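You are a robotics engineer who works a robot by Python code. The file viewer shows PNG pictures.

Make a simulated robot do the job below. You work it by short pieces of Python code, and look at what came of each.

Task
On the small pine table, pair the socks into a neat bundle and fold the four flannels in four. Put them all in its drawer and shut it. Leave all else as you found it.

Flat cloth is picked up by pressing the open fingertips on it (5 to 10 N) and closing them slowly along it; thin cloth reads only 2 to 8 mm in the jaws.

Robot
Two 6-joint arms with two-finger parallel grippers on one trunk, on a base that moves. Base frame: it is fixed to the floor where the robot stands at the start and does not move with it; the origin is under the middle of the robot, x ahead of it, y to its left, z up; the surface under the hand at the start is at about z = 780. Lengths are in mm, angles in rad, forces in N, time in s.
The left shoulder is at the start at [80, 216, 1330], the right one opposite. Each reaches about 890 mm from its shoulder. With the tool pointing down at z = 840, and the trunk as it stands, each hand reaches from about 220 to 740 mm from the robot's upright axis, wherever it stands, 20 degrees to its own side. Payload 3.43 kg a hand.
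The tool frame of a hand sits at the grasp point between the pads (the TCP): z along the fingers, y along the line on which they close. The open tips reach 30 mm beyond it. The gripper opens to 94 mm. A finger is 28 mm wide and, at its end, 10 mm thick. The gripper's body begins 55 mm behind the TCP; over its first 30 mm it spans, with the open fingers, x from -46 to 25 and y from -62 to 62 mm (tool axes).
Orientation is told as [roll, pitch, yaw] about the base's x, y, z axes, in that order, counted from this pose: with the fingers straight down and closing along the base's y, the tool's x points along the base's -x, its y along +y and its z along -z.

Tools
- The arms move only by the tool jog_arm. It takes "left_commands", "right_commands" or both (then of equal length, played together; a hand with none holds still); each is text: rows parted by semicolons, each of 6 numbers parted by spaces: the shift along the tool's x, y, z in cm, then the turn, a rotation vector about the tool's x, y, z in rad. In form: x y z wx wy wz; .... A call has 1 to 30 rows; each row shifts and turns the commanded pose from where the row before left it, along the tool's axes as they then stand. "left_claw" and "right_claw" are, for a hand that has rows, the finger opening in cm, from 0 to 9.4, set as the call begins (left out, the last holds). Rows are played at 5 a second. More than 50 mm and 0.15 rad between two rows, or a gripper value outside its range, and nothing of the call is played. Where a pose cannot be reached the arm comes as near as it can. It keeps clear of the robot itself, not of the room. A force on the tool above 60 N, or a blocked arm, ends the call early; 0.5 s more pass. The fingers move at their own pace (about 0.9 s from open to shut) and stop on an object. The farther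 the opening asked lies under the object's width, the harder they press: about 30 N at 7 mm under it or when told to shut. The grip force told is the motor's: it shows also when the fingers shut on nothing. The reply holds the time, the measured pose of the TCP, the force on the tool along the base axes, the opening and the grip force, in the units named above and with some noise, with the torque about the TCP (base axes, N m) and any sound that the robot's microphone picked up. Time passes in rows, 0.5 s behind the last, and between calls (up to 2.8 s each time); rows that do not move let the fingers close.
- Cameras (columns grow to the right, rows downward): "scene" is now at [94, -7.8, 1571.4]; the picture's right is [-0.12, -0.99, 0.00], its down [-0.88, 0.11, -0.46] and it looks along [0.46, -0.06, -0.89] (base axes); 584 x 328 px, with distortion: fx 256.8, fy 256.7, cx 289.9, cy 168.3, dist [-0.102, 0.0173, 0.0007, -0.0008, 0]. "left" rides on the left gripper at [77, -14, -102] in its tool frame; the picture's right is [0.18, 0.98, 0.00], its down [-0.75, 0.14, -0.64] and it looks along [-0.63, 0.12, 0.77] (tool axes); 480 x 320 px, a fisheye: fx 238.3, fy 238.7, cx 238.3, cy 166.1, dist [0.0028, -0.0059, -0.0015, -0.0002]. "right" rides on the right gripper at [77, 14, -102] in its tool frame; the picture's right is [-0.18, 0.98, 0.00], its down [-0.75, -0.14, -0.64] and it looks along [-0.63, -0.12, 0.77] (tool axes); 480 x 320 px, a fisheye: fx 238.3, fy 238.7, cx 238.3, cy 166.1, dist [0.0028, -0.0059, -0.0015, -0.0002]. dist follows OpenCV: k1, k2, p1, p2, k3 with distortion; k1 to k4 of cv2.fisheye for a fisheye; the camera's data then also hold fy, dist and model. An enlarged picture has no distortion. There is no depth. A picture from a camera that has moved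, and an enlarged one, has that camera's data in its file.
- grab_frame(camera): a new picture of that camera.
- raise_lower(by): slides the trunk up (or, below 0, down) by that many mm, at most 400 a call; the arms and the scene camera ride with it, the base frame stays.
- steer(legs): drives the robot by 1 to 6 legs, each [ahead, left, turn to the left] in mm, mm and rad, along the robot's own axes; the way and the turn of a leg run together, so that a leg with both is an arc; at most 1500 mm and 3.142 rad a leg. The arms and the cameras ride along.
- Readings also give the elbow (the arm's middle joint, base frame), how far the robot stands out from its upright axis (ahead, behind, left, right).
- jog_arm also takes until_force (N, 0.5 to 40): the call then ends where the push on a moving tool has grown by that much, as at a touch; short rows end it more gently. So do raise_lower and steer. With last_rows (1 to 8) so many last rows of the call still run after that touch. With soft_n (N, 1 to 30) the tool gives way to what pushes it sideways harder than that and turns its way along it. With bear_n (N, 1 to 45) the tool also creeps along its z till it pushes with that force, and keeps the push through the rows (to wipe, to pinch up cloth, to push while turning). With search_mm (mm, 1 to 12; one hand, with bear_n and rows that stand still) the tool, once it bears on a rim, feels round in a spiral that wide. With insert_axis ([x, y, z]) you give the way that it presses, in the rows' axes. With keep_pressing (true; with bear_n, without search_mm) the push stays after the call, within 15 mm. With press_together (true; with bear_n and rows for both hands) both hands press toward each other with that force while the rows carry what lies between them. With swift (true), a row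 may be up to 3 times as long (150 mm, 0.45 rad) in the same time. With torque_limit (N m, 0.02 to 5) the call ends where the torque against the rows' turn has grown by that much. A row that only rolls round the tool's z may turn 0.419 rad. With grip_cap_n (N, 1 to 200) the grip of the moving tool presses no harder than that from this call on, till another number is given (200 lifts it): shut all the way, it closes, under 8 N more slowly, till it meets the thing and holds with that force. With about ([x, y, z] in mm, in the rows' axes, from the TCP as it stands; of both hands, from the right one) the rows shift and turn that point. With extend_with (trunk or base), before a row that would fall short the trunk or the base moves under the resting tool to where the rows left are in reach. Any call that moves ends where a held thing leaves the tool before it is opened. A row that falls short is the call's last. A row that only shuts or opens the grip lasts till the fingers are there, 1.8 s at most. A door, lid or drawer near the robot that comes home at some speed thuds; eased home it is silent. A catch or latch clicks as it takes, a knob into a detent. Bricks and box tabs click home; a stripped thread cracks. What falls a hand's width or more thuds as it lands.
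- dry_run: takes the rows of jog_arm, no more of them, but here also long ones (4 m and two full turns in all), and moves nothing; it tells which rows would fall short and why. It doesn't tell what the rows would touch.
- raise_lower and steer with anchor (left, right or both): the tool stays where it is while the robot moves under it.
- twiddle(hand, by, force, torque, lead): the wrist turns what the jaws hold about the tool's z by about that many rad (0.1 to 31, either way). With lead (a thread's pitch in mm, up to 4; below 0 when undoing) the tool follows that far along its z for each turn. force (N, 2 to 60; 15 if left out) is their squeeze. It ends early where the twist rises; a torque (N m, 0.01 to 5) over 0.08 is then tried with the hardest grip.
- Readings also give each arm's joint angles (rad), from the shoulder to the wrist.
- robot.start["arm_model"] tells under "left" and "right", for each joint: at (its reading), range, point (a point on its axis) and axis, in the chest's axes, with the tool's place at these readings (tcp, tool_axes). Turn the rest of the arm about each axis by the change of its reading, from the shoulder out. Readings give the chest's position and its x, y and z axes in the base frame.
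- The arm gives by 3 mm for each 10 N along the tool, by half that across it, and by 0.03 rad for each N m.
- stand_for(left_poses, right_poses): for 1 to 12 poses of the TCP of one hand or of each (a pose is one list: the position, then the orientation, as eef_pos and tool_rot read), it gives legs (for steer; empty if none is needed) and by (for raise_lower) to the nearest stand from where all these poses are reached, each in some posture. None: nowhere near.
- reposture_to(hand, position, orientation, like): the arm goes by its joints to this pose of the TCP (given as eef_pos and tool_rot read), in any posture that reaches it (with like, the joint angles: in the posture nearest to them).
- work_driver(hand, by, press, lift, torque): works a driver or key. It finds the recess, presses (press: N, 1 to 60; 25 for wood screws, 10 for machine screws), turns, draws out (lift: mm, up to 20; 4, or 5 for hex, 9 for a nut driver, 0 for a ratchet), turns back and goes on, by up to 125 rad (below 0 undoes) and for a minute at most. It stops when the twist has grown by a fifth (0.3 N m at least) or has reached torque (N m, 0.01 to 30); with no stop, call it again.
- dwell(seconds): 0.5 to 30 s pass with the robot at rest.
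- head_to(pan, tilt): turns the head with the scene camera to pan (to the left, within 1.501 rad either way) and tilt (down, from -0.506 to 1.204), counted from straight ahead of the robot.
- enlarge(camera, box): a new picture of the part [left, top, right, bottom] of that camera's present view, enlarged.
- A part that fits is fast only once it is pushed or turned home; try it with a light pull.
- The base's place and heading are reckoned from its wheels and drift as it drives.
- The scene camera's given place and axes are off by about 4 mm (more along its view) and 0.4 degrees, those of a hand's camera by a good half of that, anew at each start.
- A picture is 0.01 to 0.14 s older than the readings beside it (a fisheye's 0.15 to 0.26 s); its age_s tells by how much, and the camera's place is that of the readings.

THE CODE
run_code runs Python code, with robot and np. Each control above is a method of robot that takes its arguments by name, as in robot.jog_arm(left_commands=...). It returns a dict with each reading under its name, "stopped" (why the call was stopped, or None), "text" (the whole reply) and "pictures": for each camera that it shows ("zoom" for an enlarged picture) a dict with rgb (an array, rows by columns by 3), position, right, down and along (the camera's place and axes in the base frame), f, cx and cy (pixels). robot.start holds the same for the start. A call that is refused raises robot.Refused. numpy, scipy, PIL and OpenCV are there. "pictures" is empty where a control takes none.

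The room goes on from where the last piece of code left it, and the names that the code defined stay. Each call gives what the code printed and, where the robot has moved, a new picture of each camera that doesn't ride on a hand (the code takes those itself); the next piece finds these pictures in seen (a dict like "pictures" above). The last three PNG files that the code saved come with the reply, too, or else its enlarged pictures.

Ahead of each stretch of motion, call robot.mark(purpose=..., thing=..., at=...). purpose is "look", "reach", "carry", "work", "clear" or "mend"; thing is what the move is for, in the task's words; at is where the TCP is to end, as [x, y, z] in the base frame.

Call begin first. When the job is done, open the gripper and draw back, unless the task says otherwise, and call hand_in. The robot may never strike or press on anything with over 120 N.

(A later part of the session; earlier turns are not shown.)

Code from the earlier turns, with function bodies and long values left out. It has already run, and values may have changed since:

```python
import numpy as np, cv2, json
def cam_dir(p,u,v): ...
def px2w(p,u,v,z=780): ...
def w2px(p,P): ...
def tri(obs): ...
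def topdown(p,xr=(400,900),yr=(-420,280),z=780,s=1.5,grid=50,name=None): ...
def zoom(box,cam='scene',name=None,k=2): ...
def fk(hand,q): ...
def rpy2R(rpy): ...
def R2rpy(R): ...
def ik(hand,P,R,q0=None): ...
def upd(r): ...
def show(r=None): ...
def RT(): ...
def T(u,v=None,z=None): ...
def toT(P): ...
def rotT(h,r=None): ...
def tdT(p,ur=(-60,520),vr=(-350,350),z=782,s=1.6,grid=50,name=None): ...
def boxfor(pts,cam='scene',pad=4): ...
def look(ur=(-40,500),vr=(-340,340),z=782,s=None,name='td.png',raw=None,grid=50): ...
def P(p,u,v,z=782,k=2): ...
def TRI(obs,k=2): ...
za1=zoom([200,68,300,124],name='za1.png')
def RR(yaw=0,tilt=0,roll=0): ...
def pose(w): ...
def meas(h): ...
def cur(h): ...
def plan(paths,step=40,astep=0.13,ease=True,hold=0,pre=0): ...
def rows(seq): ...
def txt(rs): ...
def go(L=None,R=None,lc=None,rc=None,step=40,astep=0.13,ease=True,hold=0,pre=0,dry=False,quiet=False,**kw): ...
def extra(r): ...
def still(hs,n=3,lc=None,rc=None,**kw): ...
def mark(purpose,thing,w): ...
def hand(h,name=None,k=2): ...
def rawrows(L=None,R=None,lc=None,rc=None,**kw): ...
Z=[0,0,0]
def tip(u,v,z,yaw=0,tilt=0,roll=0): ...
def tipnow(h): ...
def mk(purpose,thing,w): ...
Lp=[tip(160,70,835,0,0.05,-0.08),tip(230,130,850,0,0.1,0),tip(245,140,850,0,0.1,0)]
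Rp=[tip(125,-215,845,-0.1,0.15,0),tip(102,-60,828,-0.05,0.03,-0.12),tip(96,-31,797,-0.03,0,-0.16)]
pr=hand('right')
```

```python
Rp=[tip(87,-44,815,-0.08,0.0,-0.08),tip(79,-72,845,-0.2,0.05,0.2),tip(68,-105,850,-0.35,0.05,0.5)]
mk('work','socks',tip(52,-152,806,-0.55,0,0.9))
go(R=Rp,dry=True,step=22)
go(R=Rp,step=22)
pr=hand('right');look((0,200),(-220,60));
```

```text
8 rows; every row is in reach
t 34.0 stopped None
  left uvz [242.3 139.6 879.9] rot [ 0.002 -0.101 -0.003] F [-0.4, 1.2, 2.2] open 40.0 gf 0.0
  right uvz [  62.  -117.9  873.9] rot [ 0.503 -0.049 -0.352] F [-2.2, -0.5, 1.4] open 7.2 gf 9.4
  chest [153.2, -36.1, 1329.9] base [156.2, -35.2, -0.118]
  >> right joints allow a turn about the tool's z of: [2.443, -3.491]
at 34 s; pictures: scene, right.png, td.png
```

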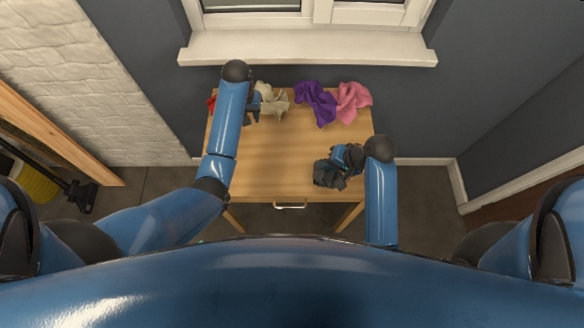

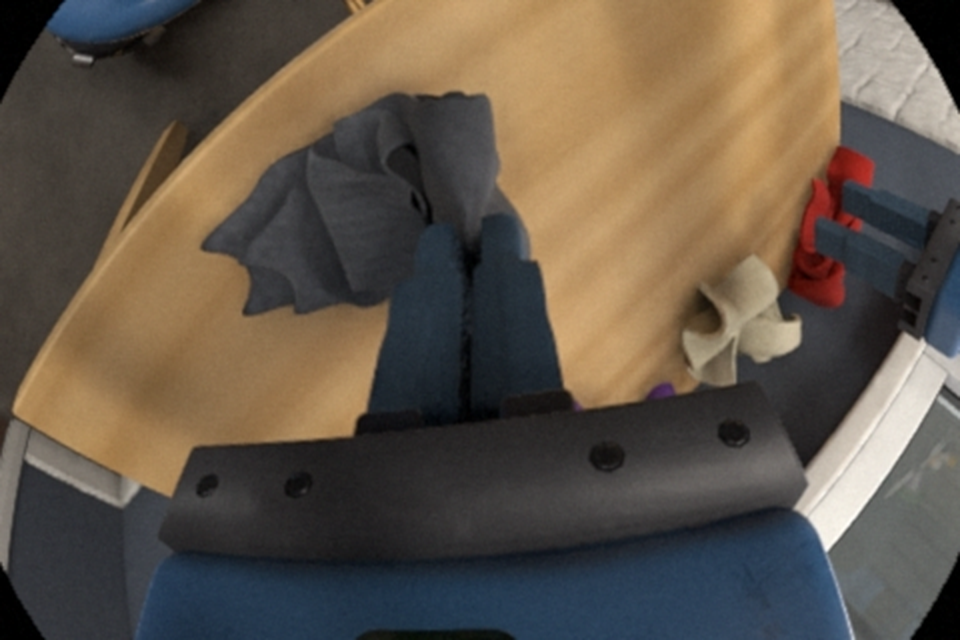

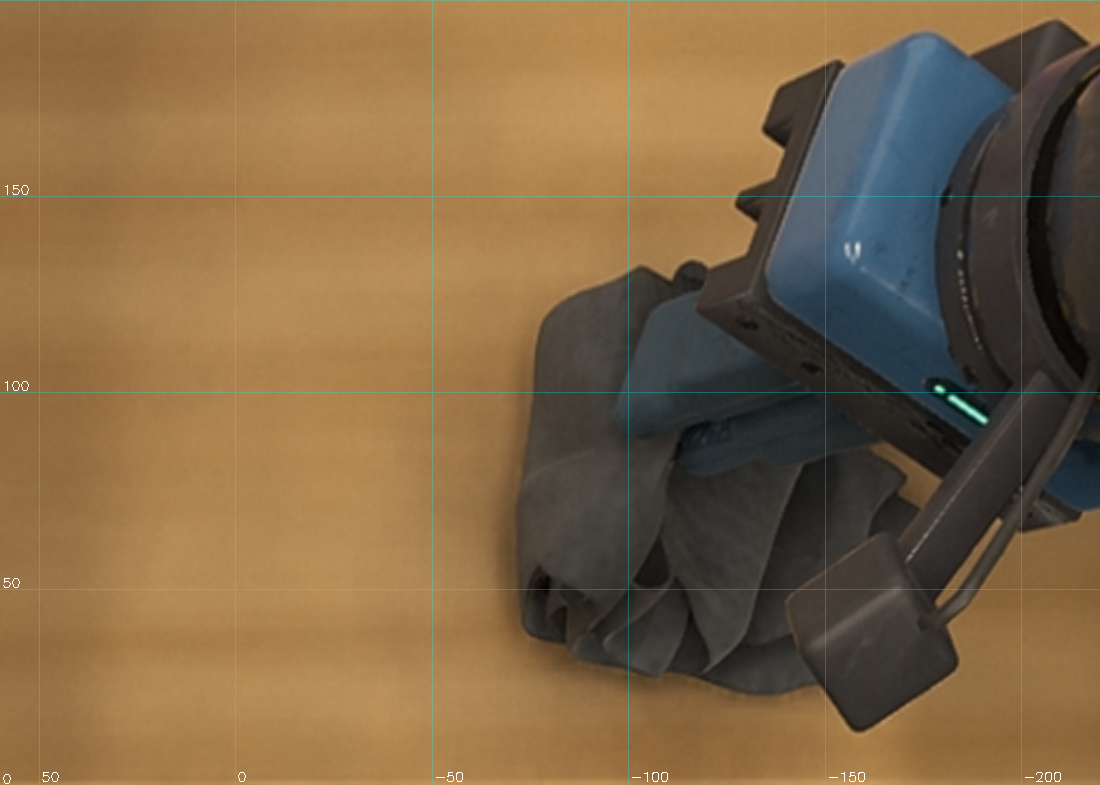

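```python
Rp=[tip(59,-138,834,-0.42,0.03,0.72),tip(53,-160,806,-0.45,0,0.88)]
go(R=Rp,step=20)
pr=hand('right');look((0,200),(-220,60));
```

```text
t 35.9 stopped None
  left uvz [242.2 139.5 879.9] rot [ 0.002 -0.101 -0.003] F [-0.5, 1.3, 2.3] open 40.0 gf 0.0
  right uvz [  43.2 -180.6  822.7] rot [ 0.883 -0.005 -0.447] F [-1.5, 0.2, 4.9] open 6.8 gf 9.3
  chest [153.1, -36.2, 1329.9] base [156.2, -35.2, -0.118]
  >> right joints allow a turn about the tool's z of: [2.793, -2.967]
at 36 s; pictures: scene, right.png, td.png
```

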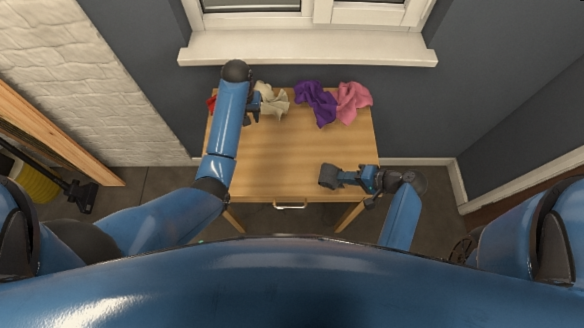

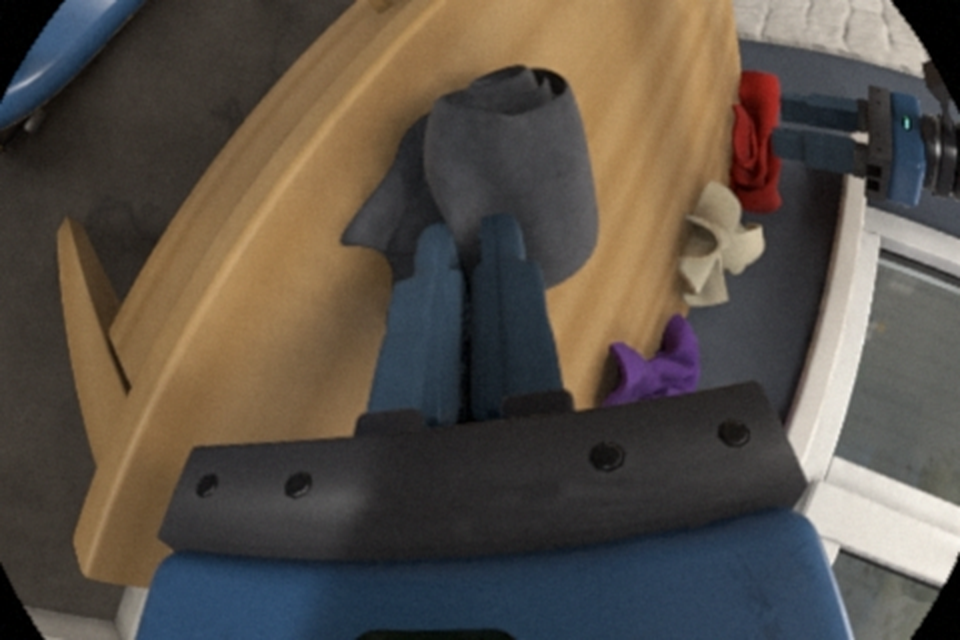

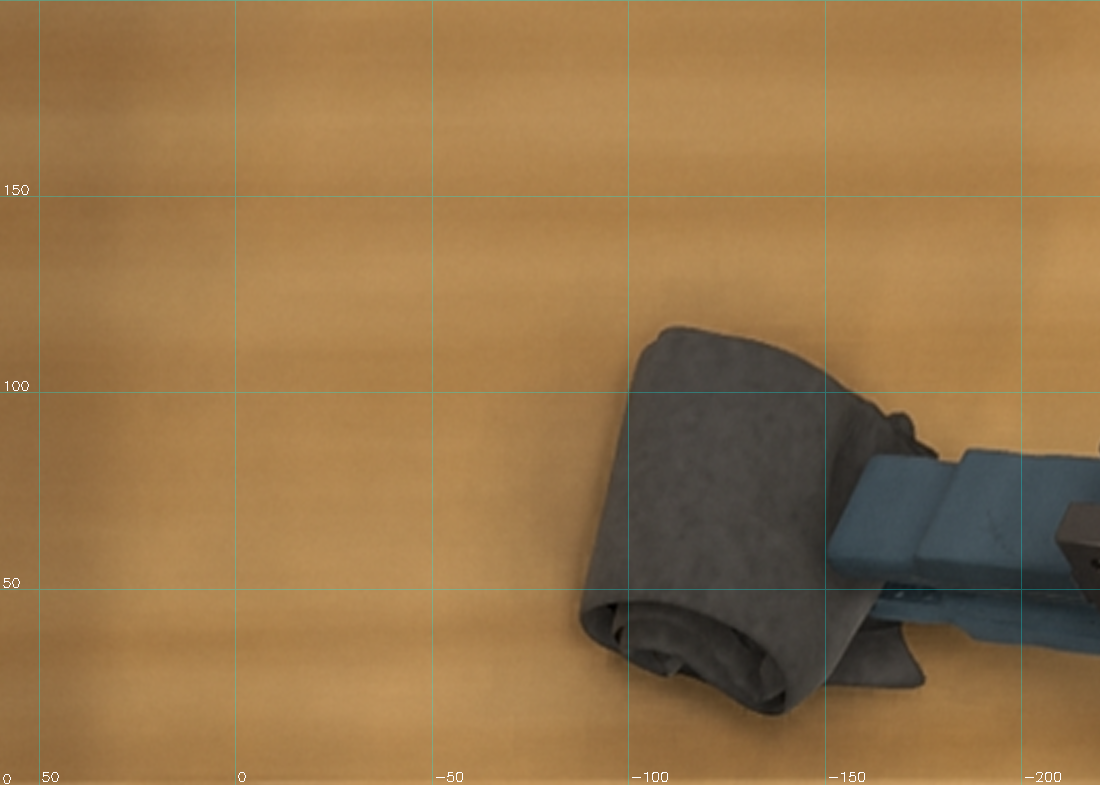

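```python
Rp=[tip(50,-166,811,-0.45,0,0.88),tip(44,-185,828,-0.45,0,0.85),tip(50,-215,865,-0.35,0.1,0.6)]
mk('clear','socks',Rp[-1])
go(R=Rp,rc=18,step=22,pre=2)
pr=hand('right');look((0,200),(-220,60));
hand('left');
```

```text
t 38.3 stopped None
  left uvz [242.2 139.5 879.9] rot [ 0.002 -0.101 -0.003] F [-0.4, 1.3, 2.2] open 40.0 gf 0.0
  right uvz [  41.9 -230.1  887.1] rot [ 0.602 -0.101 -0.351] F [-2.4, 0.8, 2.8] open 18.0 gf 0.0
  chest [153.0, -36.2, 1329.9] base [156.2, -35.2, -0.118]
  >> right joints allow a turn about the tool's z of: [2.793, -2.967]
at 39 s; pictures: scene, right.png, td.png, left.png
```

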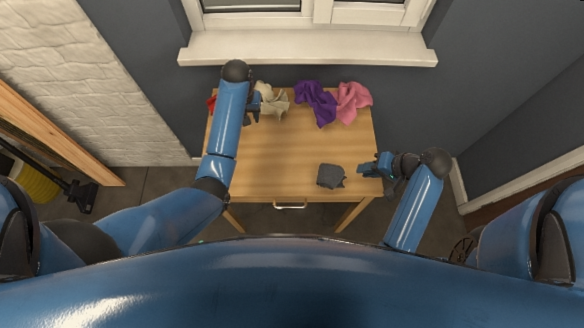

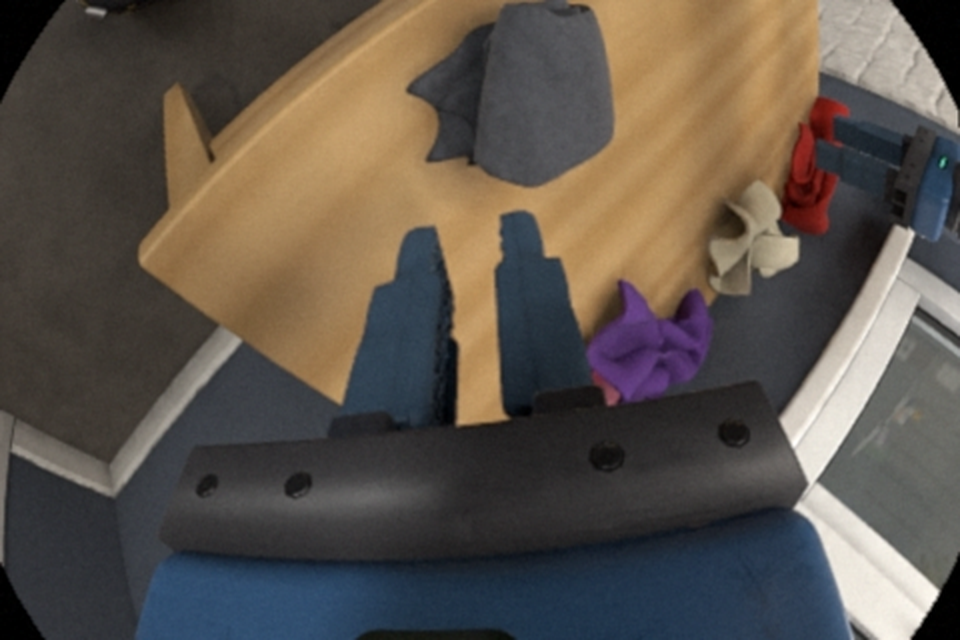

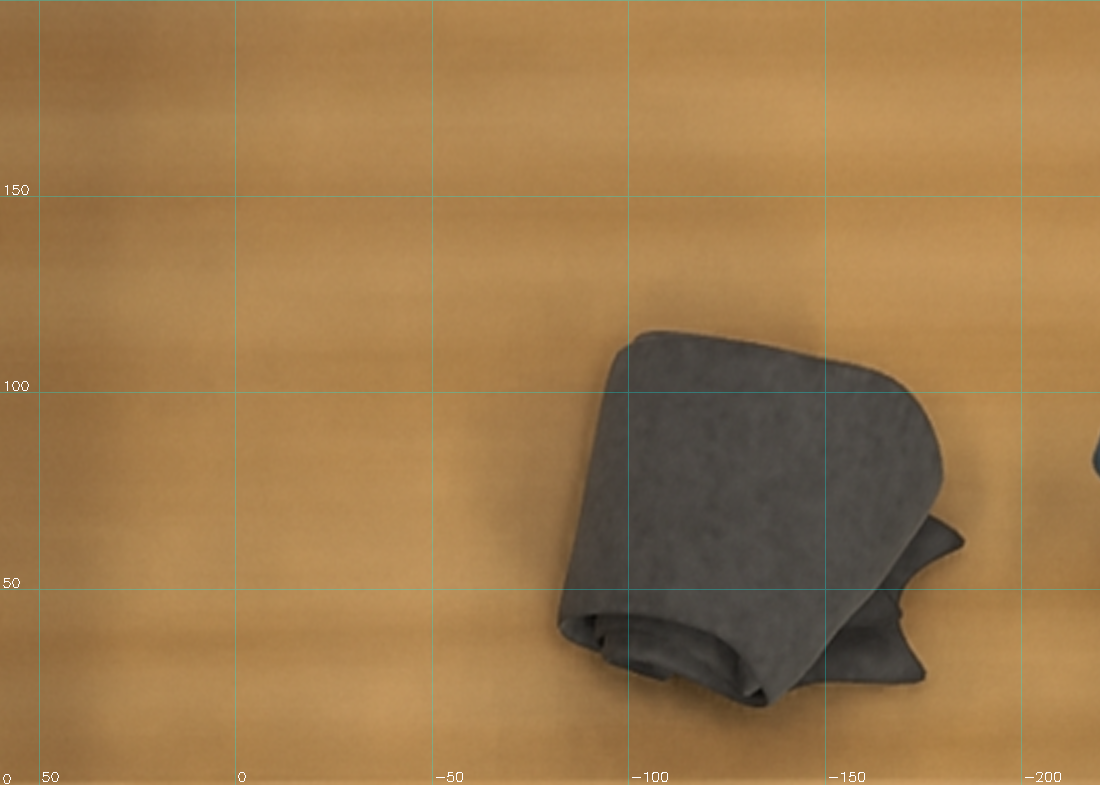

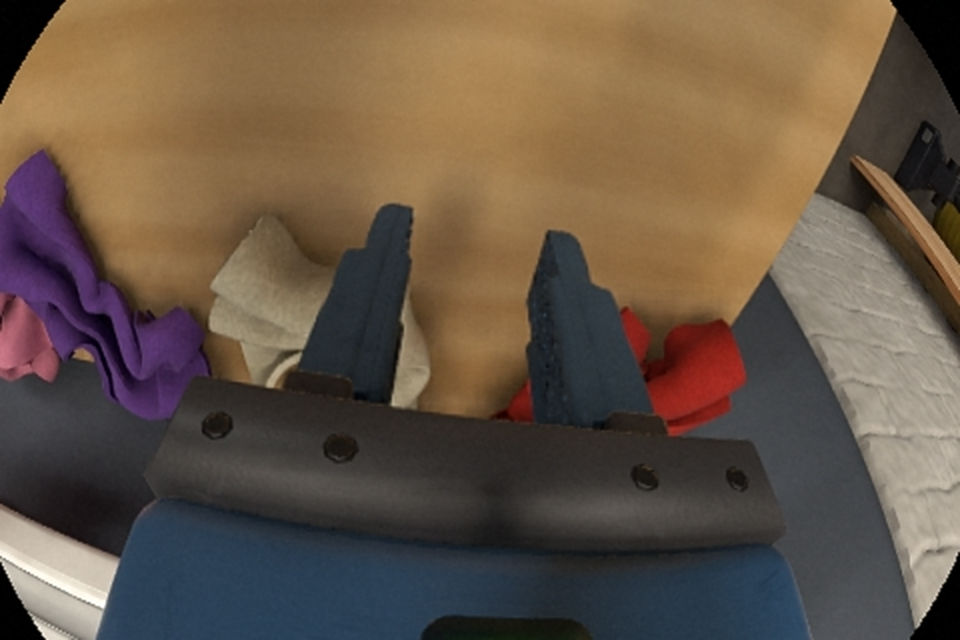

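```python
def zat(cam,c,rad,name=None,k=2):
    p=robot.grab_frame(camera=cam)['pictures'][cam]; H,W=p['rgb'].shape[:2]
    C=T(np.array(c,float)); uv=w2px(p,C); d=np.linalg.norm(C-np.array(p['position']))
    r=np.arctan(rad/d)*p['f']; rx=r*(584/328 if cam=='scene' else 1)
    b=[uv[0]-rx,uv[1]-r,uv[0]+rx,uv[1]+r]
    b=[int(max(0,b[0])),int(max(0,b[1])),int(min(W,b[2])),int(min(H,b[3]))]
    return zoom(b,cam,name,k)
ca=zat('scene',[370,70,800],100,'ca.png'); cb=zat('right',[370,70,800],120,'cb.png'); cc=zat('left',[350,70,800],110,'cc.png')
```

```text
at 39 s; pictures: ca.png, cb.png, cc.png
```

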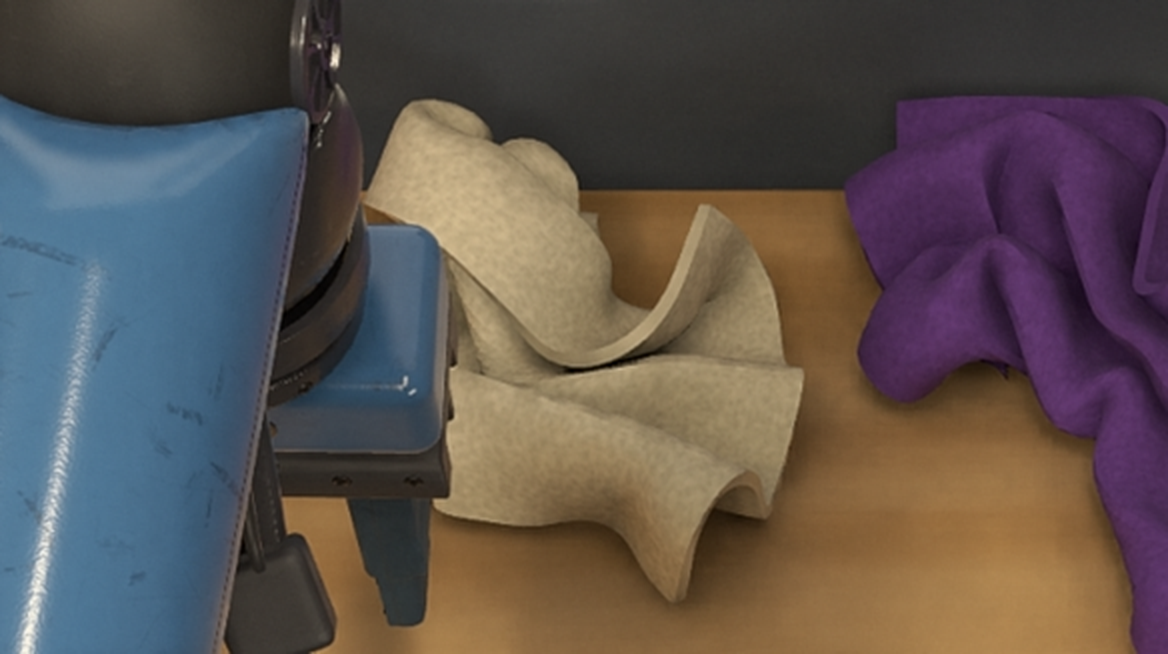

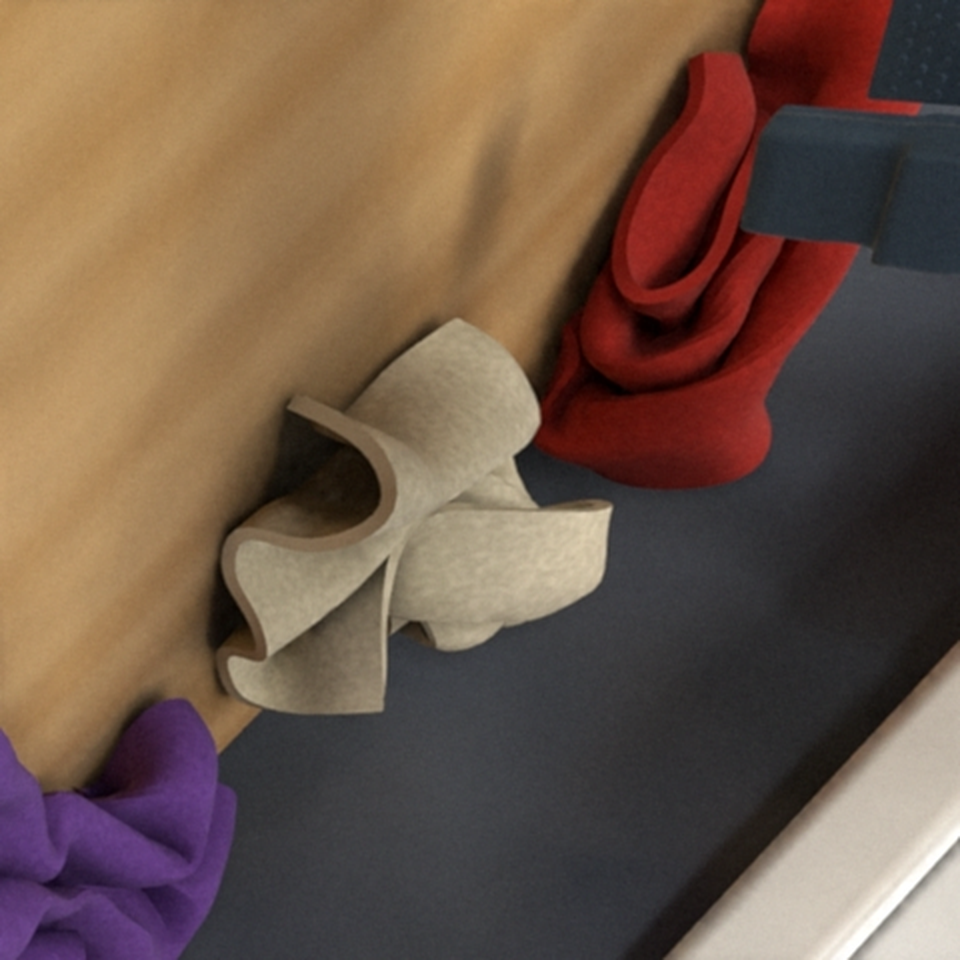

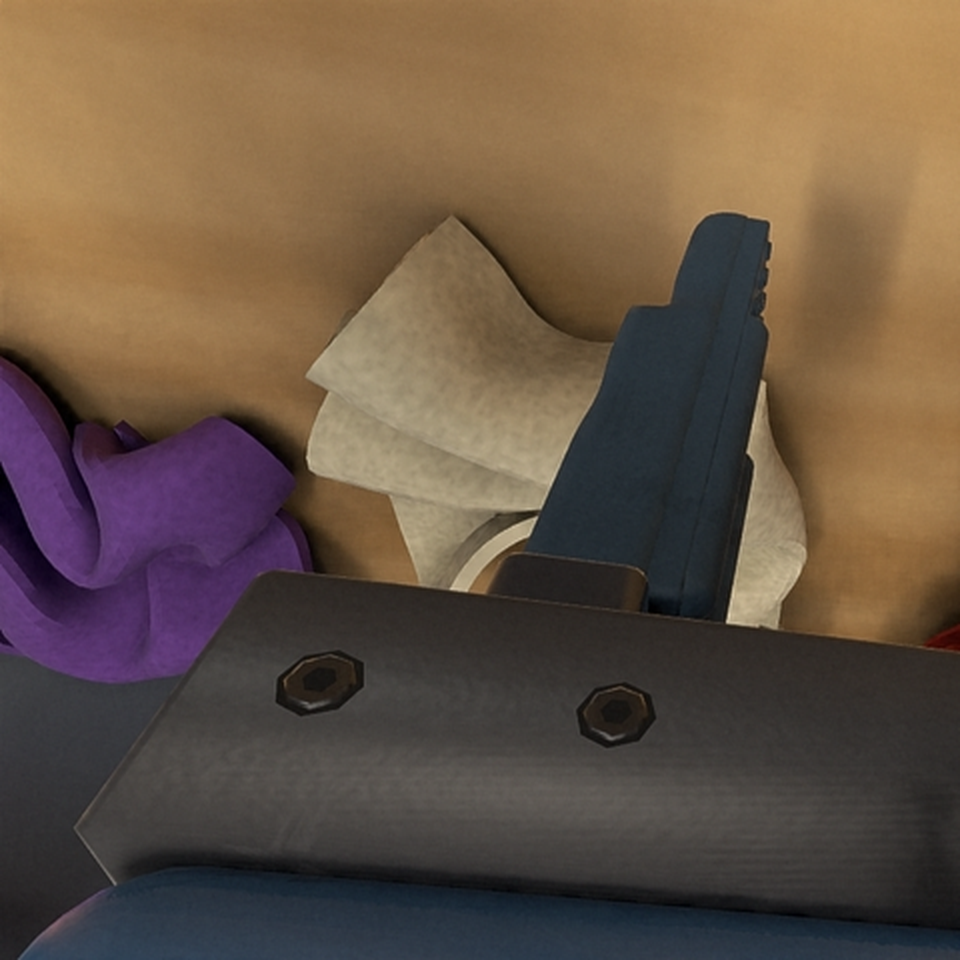

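```python
E={'c1':[(ca,676,601),(cb,293,400),(cc,453,215)],'arch':[(ca,745,474),(cb,396,490)],'val1':[(ca,768,515),(cb,226,550)],'ridge':[(ca,803,370),(cb,262,655)],'c2':[(ca,706,207),(cb,383,711)],
 'c3':[(za1,702,535),(cb,457,319)],'c4':[(za1,638,248),(cb,611,503)],'edgeC':[(ca,590,362),(cb,390,560)]}
for k,v in E.items(): print(k,TRI(v))
# points along edges by epipolar match
def epi(p,u,v,q,poly,k=2):
    poly=np.array(poly,float); best=None
    for a,b in zip(poly[:-1],poly[1:]):
        for t in np.linspace(0,1,40):
            x=a+(b-a)*t; X,e=TRI([(p,u,v),(q,x[0],x[1])],k)
            if best is None or e[0]<best[1]: best=(X,e[0],x.round())
    return best
for uv in [(690,255),(665,310)]: print('C',epi(ca,*uv,cb,[(383,711),(384,640),(386,580)]))
for uv in [(745,243),(770,290),(780,340)]: print('A',epi(ca,*uv,cb,[(383,711),(320,713),(260,708),(232,692),(220,665)]))
```

```text
c1 (array([285.1,  42.5, 784.4]), [0.8, 0.7, 1.3])
arch (array([293.2,  24.8, 828.2]), [6.2, 6.2])
val1 (array([319.6,  13.8, 784.7]), [2.6, 2.6])
ridge (array([355.4,   5.1, 804.4]), [0.6, 0.6])
c2 (array([397.9,  33.3, 829.5]), [1.1, 1.1])
c3 (array([315.6, 115.8, 788.4]), [0.2, 0.2])
c4 (array([392.9, 135.2, 837.5]), [0.1, 0.1])
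edgeC (array([362.8,  66.5, 805.7]), [4.9, 4.9])
C (array([382.9,  38.7, 824.4]), 0.0, array([384., 664.]))
C (array([367.3,  46.3, 818.1]), 0.1, array([385., 611.]))
A (array([415.7,  23. , 791.8]), 0.0, array([258., 707.]))
A (array([400.8,  15.1, 787.4]), 0.0, array([233., 692.]))
A (array([383.3,  11.9, 784.8]), 0.0, array([221., 666.]))
at 39 s; pictures: none, as the robot has not moved
```

```python
Rg=RR(-0.41,0.47,0); tp=np.array([397,32,803.])
pre=tp-48*Rg[:,2]
Rp=[tip(150,-130,885,-0.38,0.3,0.3),tip(315,20,880,-0.41,0.47,0),tip(*pre,-0.41,0.47,0)]
Lp=[tip(225,165,852,-0.3,0.12,-0.05),tip(200,195,850,-0.8,0.1,-0.1),tip(198,198,848,-0.95,0.1,-0.12)]
go(Lp,Rp,dry=True)
mk('reach','cream flannel',tip(*tp,-0.41,0.47,0))
go(Lp,Rp,rc=28,step=45)
pr=hand('right');pl=hand('left');ca=zat('scene',[370,70,800],100,'ca.png')
```

```text
13 rows; every row is in reach
t 41.4 stopped None
  left uvz [198.6 202.  877.8] rot [-0.117 -0.101 -0.953] F [-1.2, 1.2, 2.4] open 40.0 gf 0.1
  right uvz [364.3  46.5 870.4] rot [-0.003 -0.471 -0.407] F [-0.6, 0.4, 0.8] open 28.1 gf 0.0
  chest [152.6, -36.5, 1329.9] base [156.2, -35.2, -0.118]
  >> left joints allow a turn about the tool's z of: [2.094, -3.84]
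  >> right joints allow a turn about the tool's z of: [1.92, -4.014]
at 41 s; pictures: scene, right.png, left.png, ca.png
```

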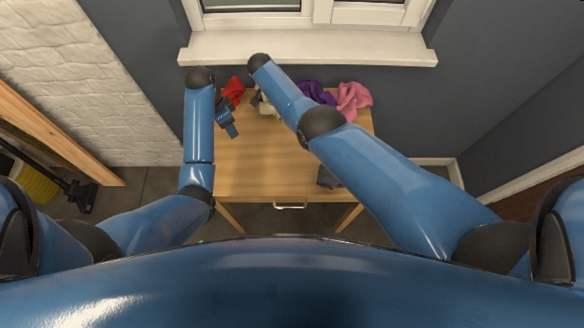

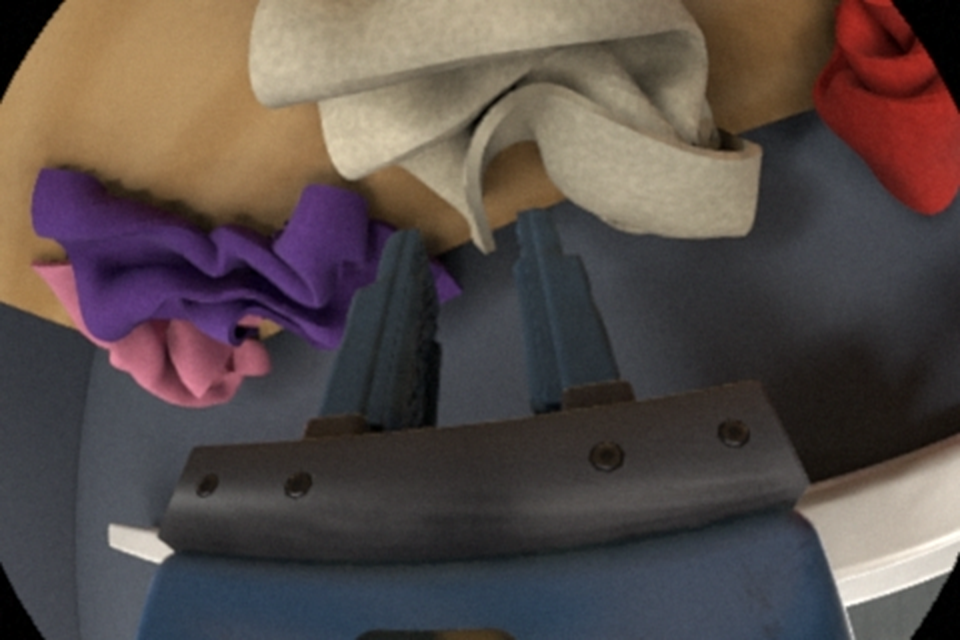

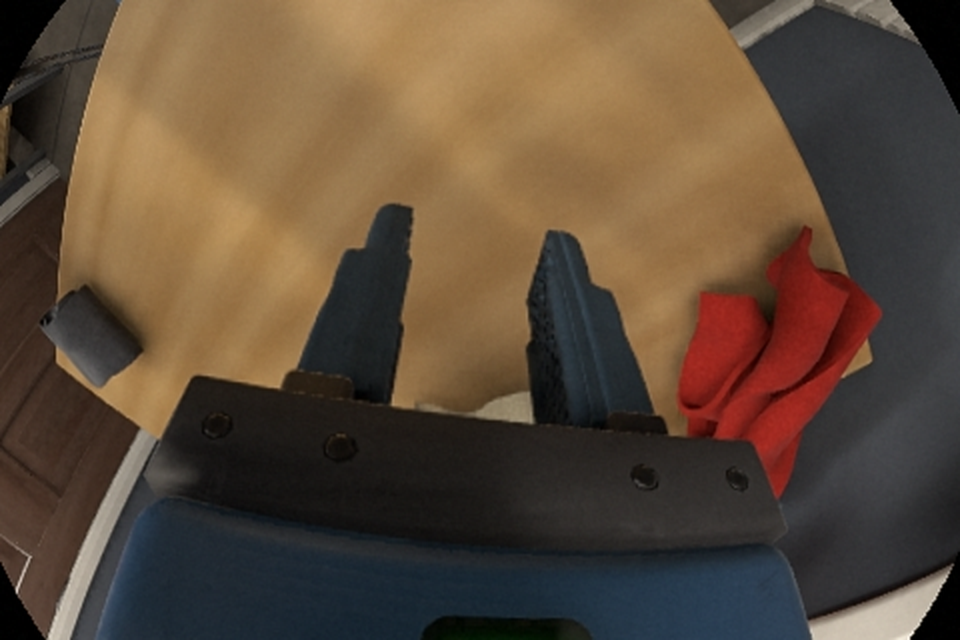

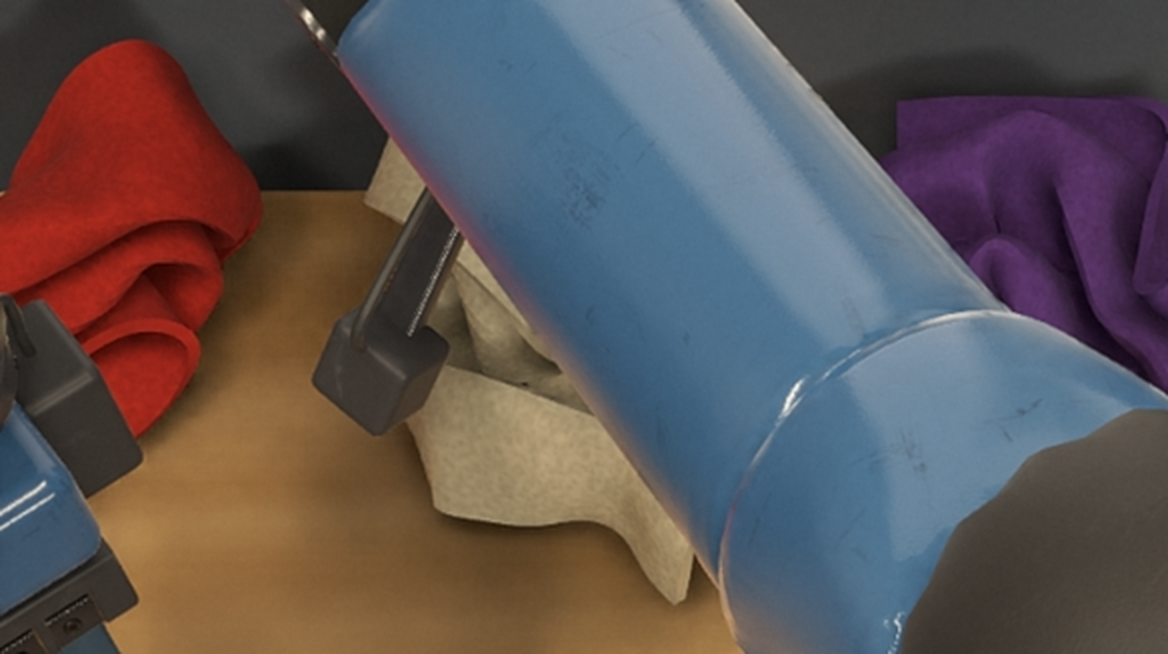

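```python
print(TRI([(pr,486,252),(cb,383,711),(za1,947,254)]))
Rp=[tip(396,34,805,-0.41,0.5,0)]
go(R=Rp,dry=True)
go(R=Rp,step=20)
still(['right'],n=1,rc=0)
print(tipnow('right'));pr=hand('right')
```

```text
(array([398. ,  33.4, 829.8]), [0.5, 1.1, 1.4])
2 rows; right hand would fall short: row 1, 2 (row 1: the arm is stretched; short by 16.0 mm and 0.017 rad; the last pose is in reach with the trunk moved by -100.0 mm; with extend_with the robot looks for a place from which the rows are in reach)
t 42.2 stopped None
  left uvz [198.8 202.4 877.5] rot [-0.117 -0.101 -0.953] F [-1.5, -0.1, 1.9] open 40.0 gf 0.1
  right uvz [367.3  45.5 863. ] rot [-0.    -0.478 -0.408] F [-1.3, -1.1, 2.9] open 28.1 gf 0.1
  chest [153.2, -36.0, 1329.6] base [156.2, -35.2, -0.118]
  >> right hand out of reach, approached as far as the arm can: row 2 (row 2: the arm is stretched; short by 16.0 mm and 0.017 rad)
  >> right joints allow a turn about the tool's z of: [1.92, -4.014]
t 42.9 stopped None
  left uvz [198.8 202.3 877.6] rot [-0.117 -0.101 -0.953] F [-1.4, 0.0, 1.7] open 40.0 gf 0.1
  right uvz [366.8  45.  863. ] rot [-0.    -0.478 -0.408] F [-1.1, -1.2, 2.5] open 0.0 gf 23.6
  chest [153.1, -36.2, 1329.7] base [156.2, -35.2, -0.118]
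  >> right joints allow a turn about the tool's z of: [1.92, -4.014]
[379.4  39.5 836.4]
at 43 s; pictures: scene, right.png
```

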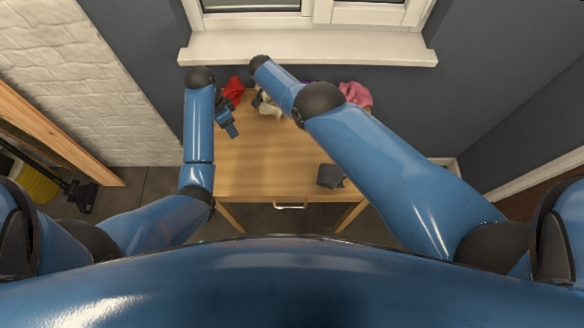

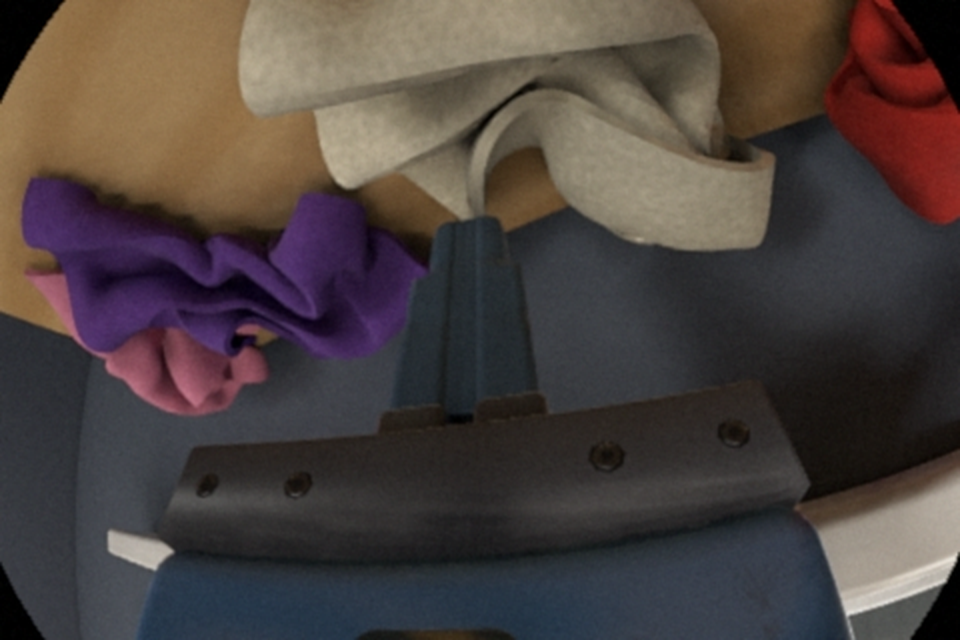

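```python
_go=go
def go(L=None,R=None,force=False,dry=False,**kw):
    if dry: return _go(L,R,dry=True,**{k:v for k,v in kw.items() if k in('step','astep','ease','hold','pre')})
    if not force:
        paths={h:p for h,p in (('left',L),('right',R)) if p is not None}
        pl_=plan(paths,kw.get('step',40),kw.get('astep',0.13),kw.get('ease',True),kw.get('hold',0),kw.get('pre',0))
        n=len(next(iter(pl_.values())))-1; k=int(np.ceil(n/30))
        a={}
        for h in pl_:
            sq=pl_[h][::k]
            if k>1: sq=sq[:30]+[pl_[h][-1]]
            a[h+'_commands']=txt(rows(sq))
        t=robot.dry_run(**a)['text']
        if 'every row is in reach' not in t: raise RuntimeError(t)
    return _go(L,R,**kw)
mk('mend','cream flannel',tip(396,35,805,-0.41,0.5,0.28))
Rp=[tip(382,38,838,-0.41,0.5,0.26),tip(396,35,805,-0.41,0.5,0.28)]
go(R=Rp,rc=30,step=16)
pr=hand('right','r0.png')
print(tipnow('right'))
```

```text
t 44.6 stopped None
  left uvz [198.9 202.2 877.5] rot [-0.117 -0.101 -0.953] F [-0.4, 0.7, 2.1] open 40.0 gf 0.2
  right uvz [379.4  33.1 830.2] rot [ 0.284 -0.497 -0.412] F [-1.0, -1.4, 2.7] open 29.9 gf 0.1
  chest [153.0, -36.2, 1330.0] base [156.2, -35.2, -0.118]
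  >> right joints allow a turn about the tool's z of: [2.094, -3.84]
[395.4  35.3 804.9]
at 45 s; pictures: scene, r0.png
```

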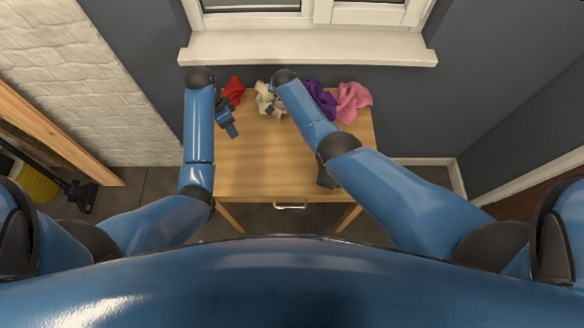

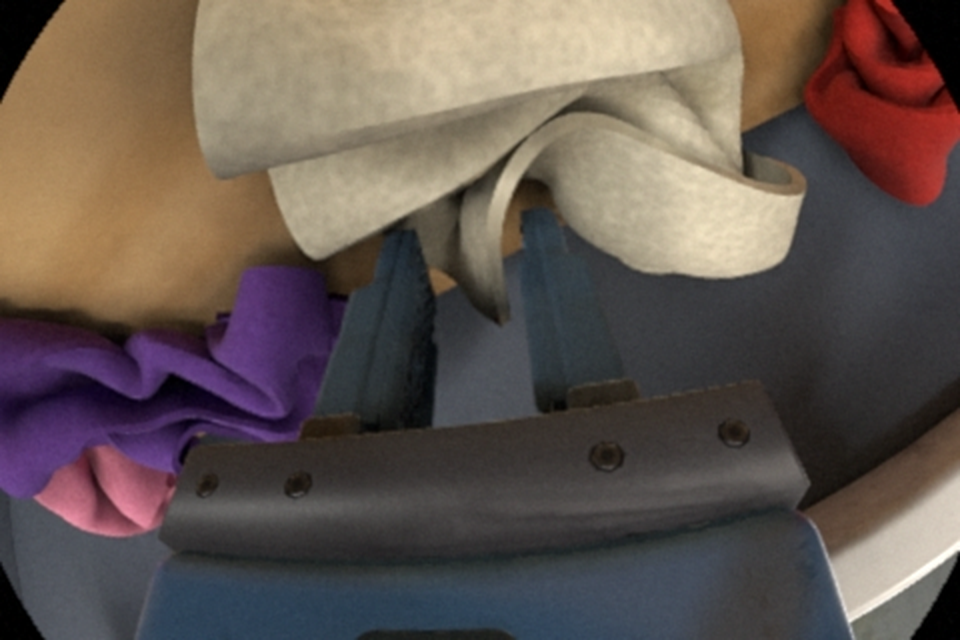

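```python
still(['right'],n=1,rc=0)
Rp=[tip(365,25,880,-0.35,0.6,0.28),tip(290,0,1000,-0.1,0.85,0.25),tip(215,-15,1105,0.3,1.1,0.15)]
mk('work','cream flannel',Rp[-1])
go(R=Rp,step=42)
pr=hand('right');pl=hand('left');ca=zat('scene',[215,0,950],220,'ca.png')
```

```text
t 45.6 stopped None
  left uvz [198.8 202.3 877.5] rot [-0.117 -0.101 -0.953] F [-0.5, 0.8, 2.1] open 40.0 gf 0.0
  right uvz [379.8  33.3 830.3] rot [ 0.284 -0.497 -0.412] F [-1.1, -0.9, 2.9] open 2.9 gf 29.5
  chest [153.1, -36.2, 1330.0] base [156.2, -35.2, -0.118]
  >> right joints allow a turn about the tool's z of: [2.094, -3.84]
t 48.0 stopped None
  left uvz [198.8 202.2 877.6] rot [-0.117 -0.101 -0.953] F [-0.3, 1.3, 1.0] open 40.0 gf 0.1
  right uvz [ 191.1  -27.7 1119.3] rot [ 0.155 -1.098  0.297] F [-1.1, -0.5, 4.4] open 2.9 gf 29.8
  chest [152.9, -36.3, 1330.0] base [156.2, -35.2, -0.118]
  >> right joints allow a turn about the tool's z of: [2.967, -2.967]
at 50 s; pictures: scene, right.png, left.png, ca.png
```

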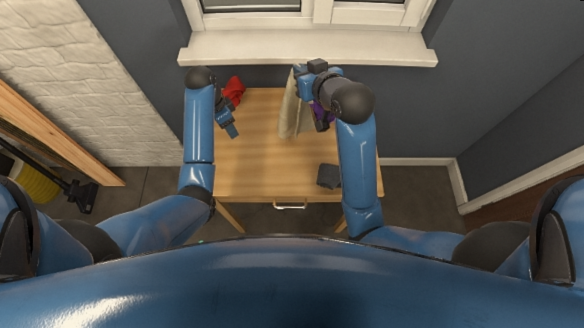

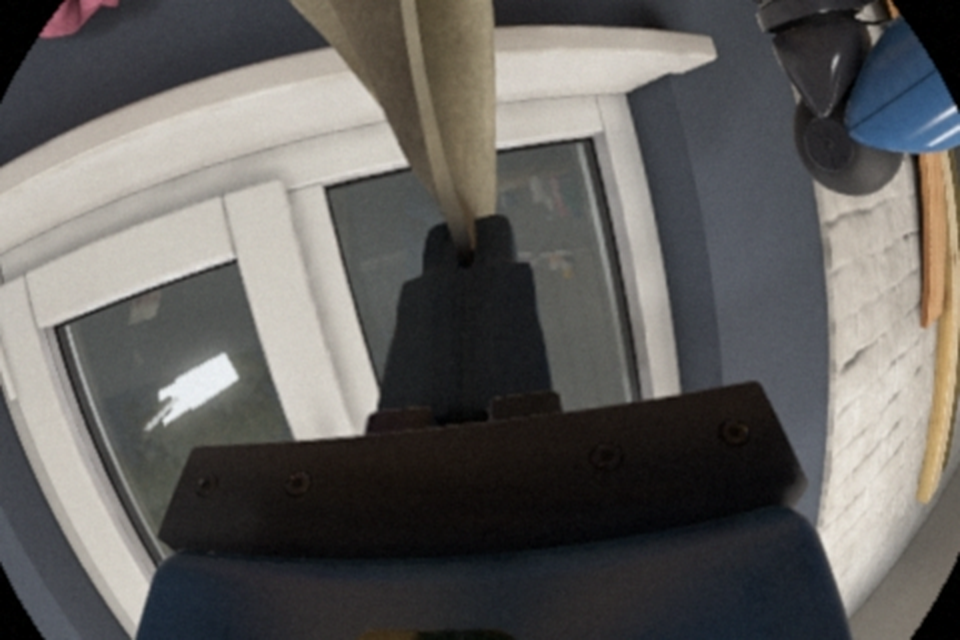

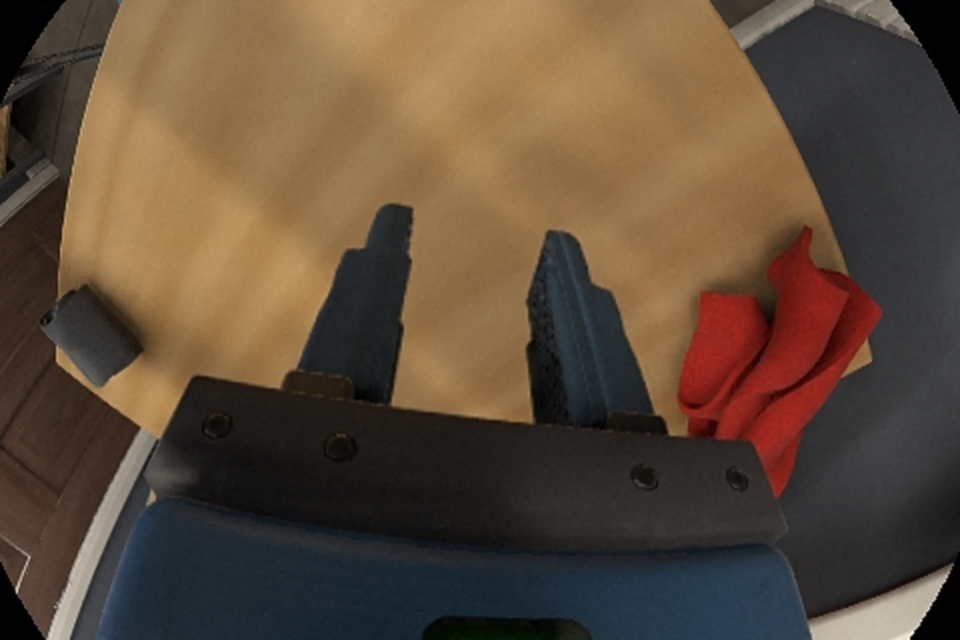

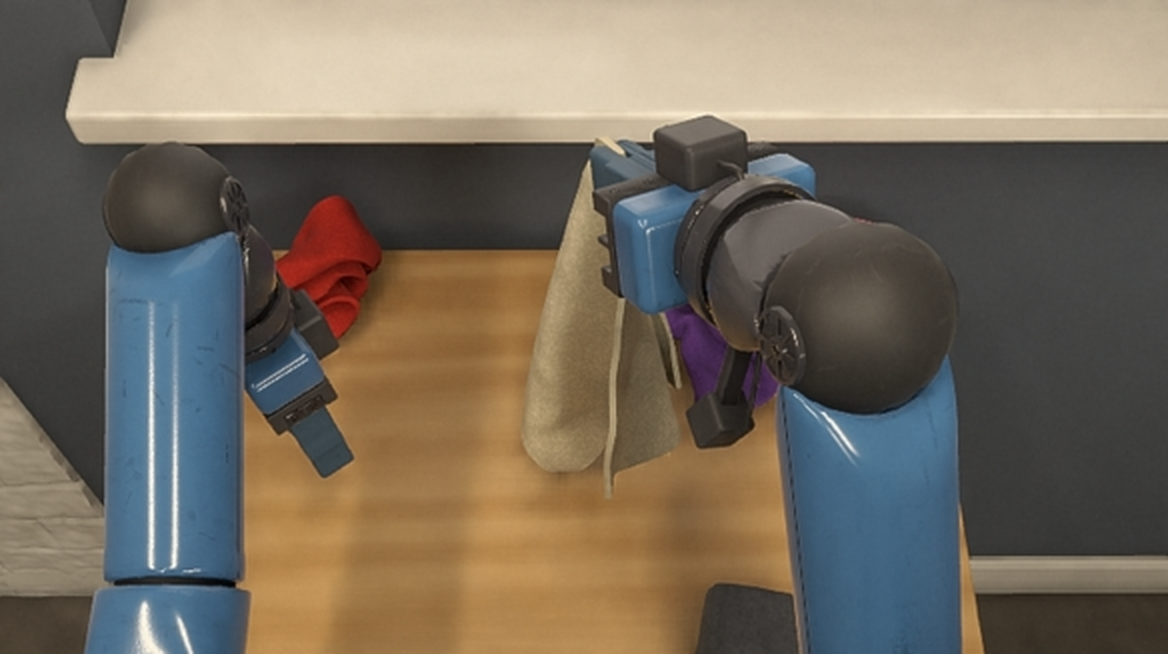

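```python
ca=zat('scene',[200,-10,900],110,'ca.png')
cb=zoom([110,0,330,40],cam='right',name='cb.png')
cc=zoom([0,170,130,320],cam='left',name='cc.png')
print(toT(cb['position']),cb['f'],cb['cx'],cb['cy'],RT().T@cb['along'])
```

```text
[  71.45287442  -66.51380862 1098.3       ] 387.9 288.0 539.4 [0.93518193 0.28793535 0.2064    ]
at 55 s; pictures: ca.png, cb.png, cc.png
```

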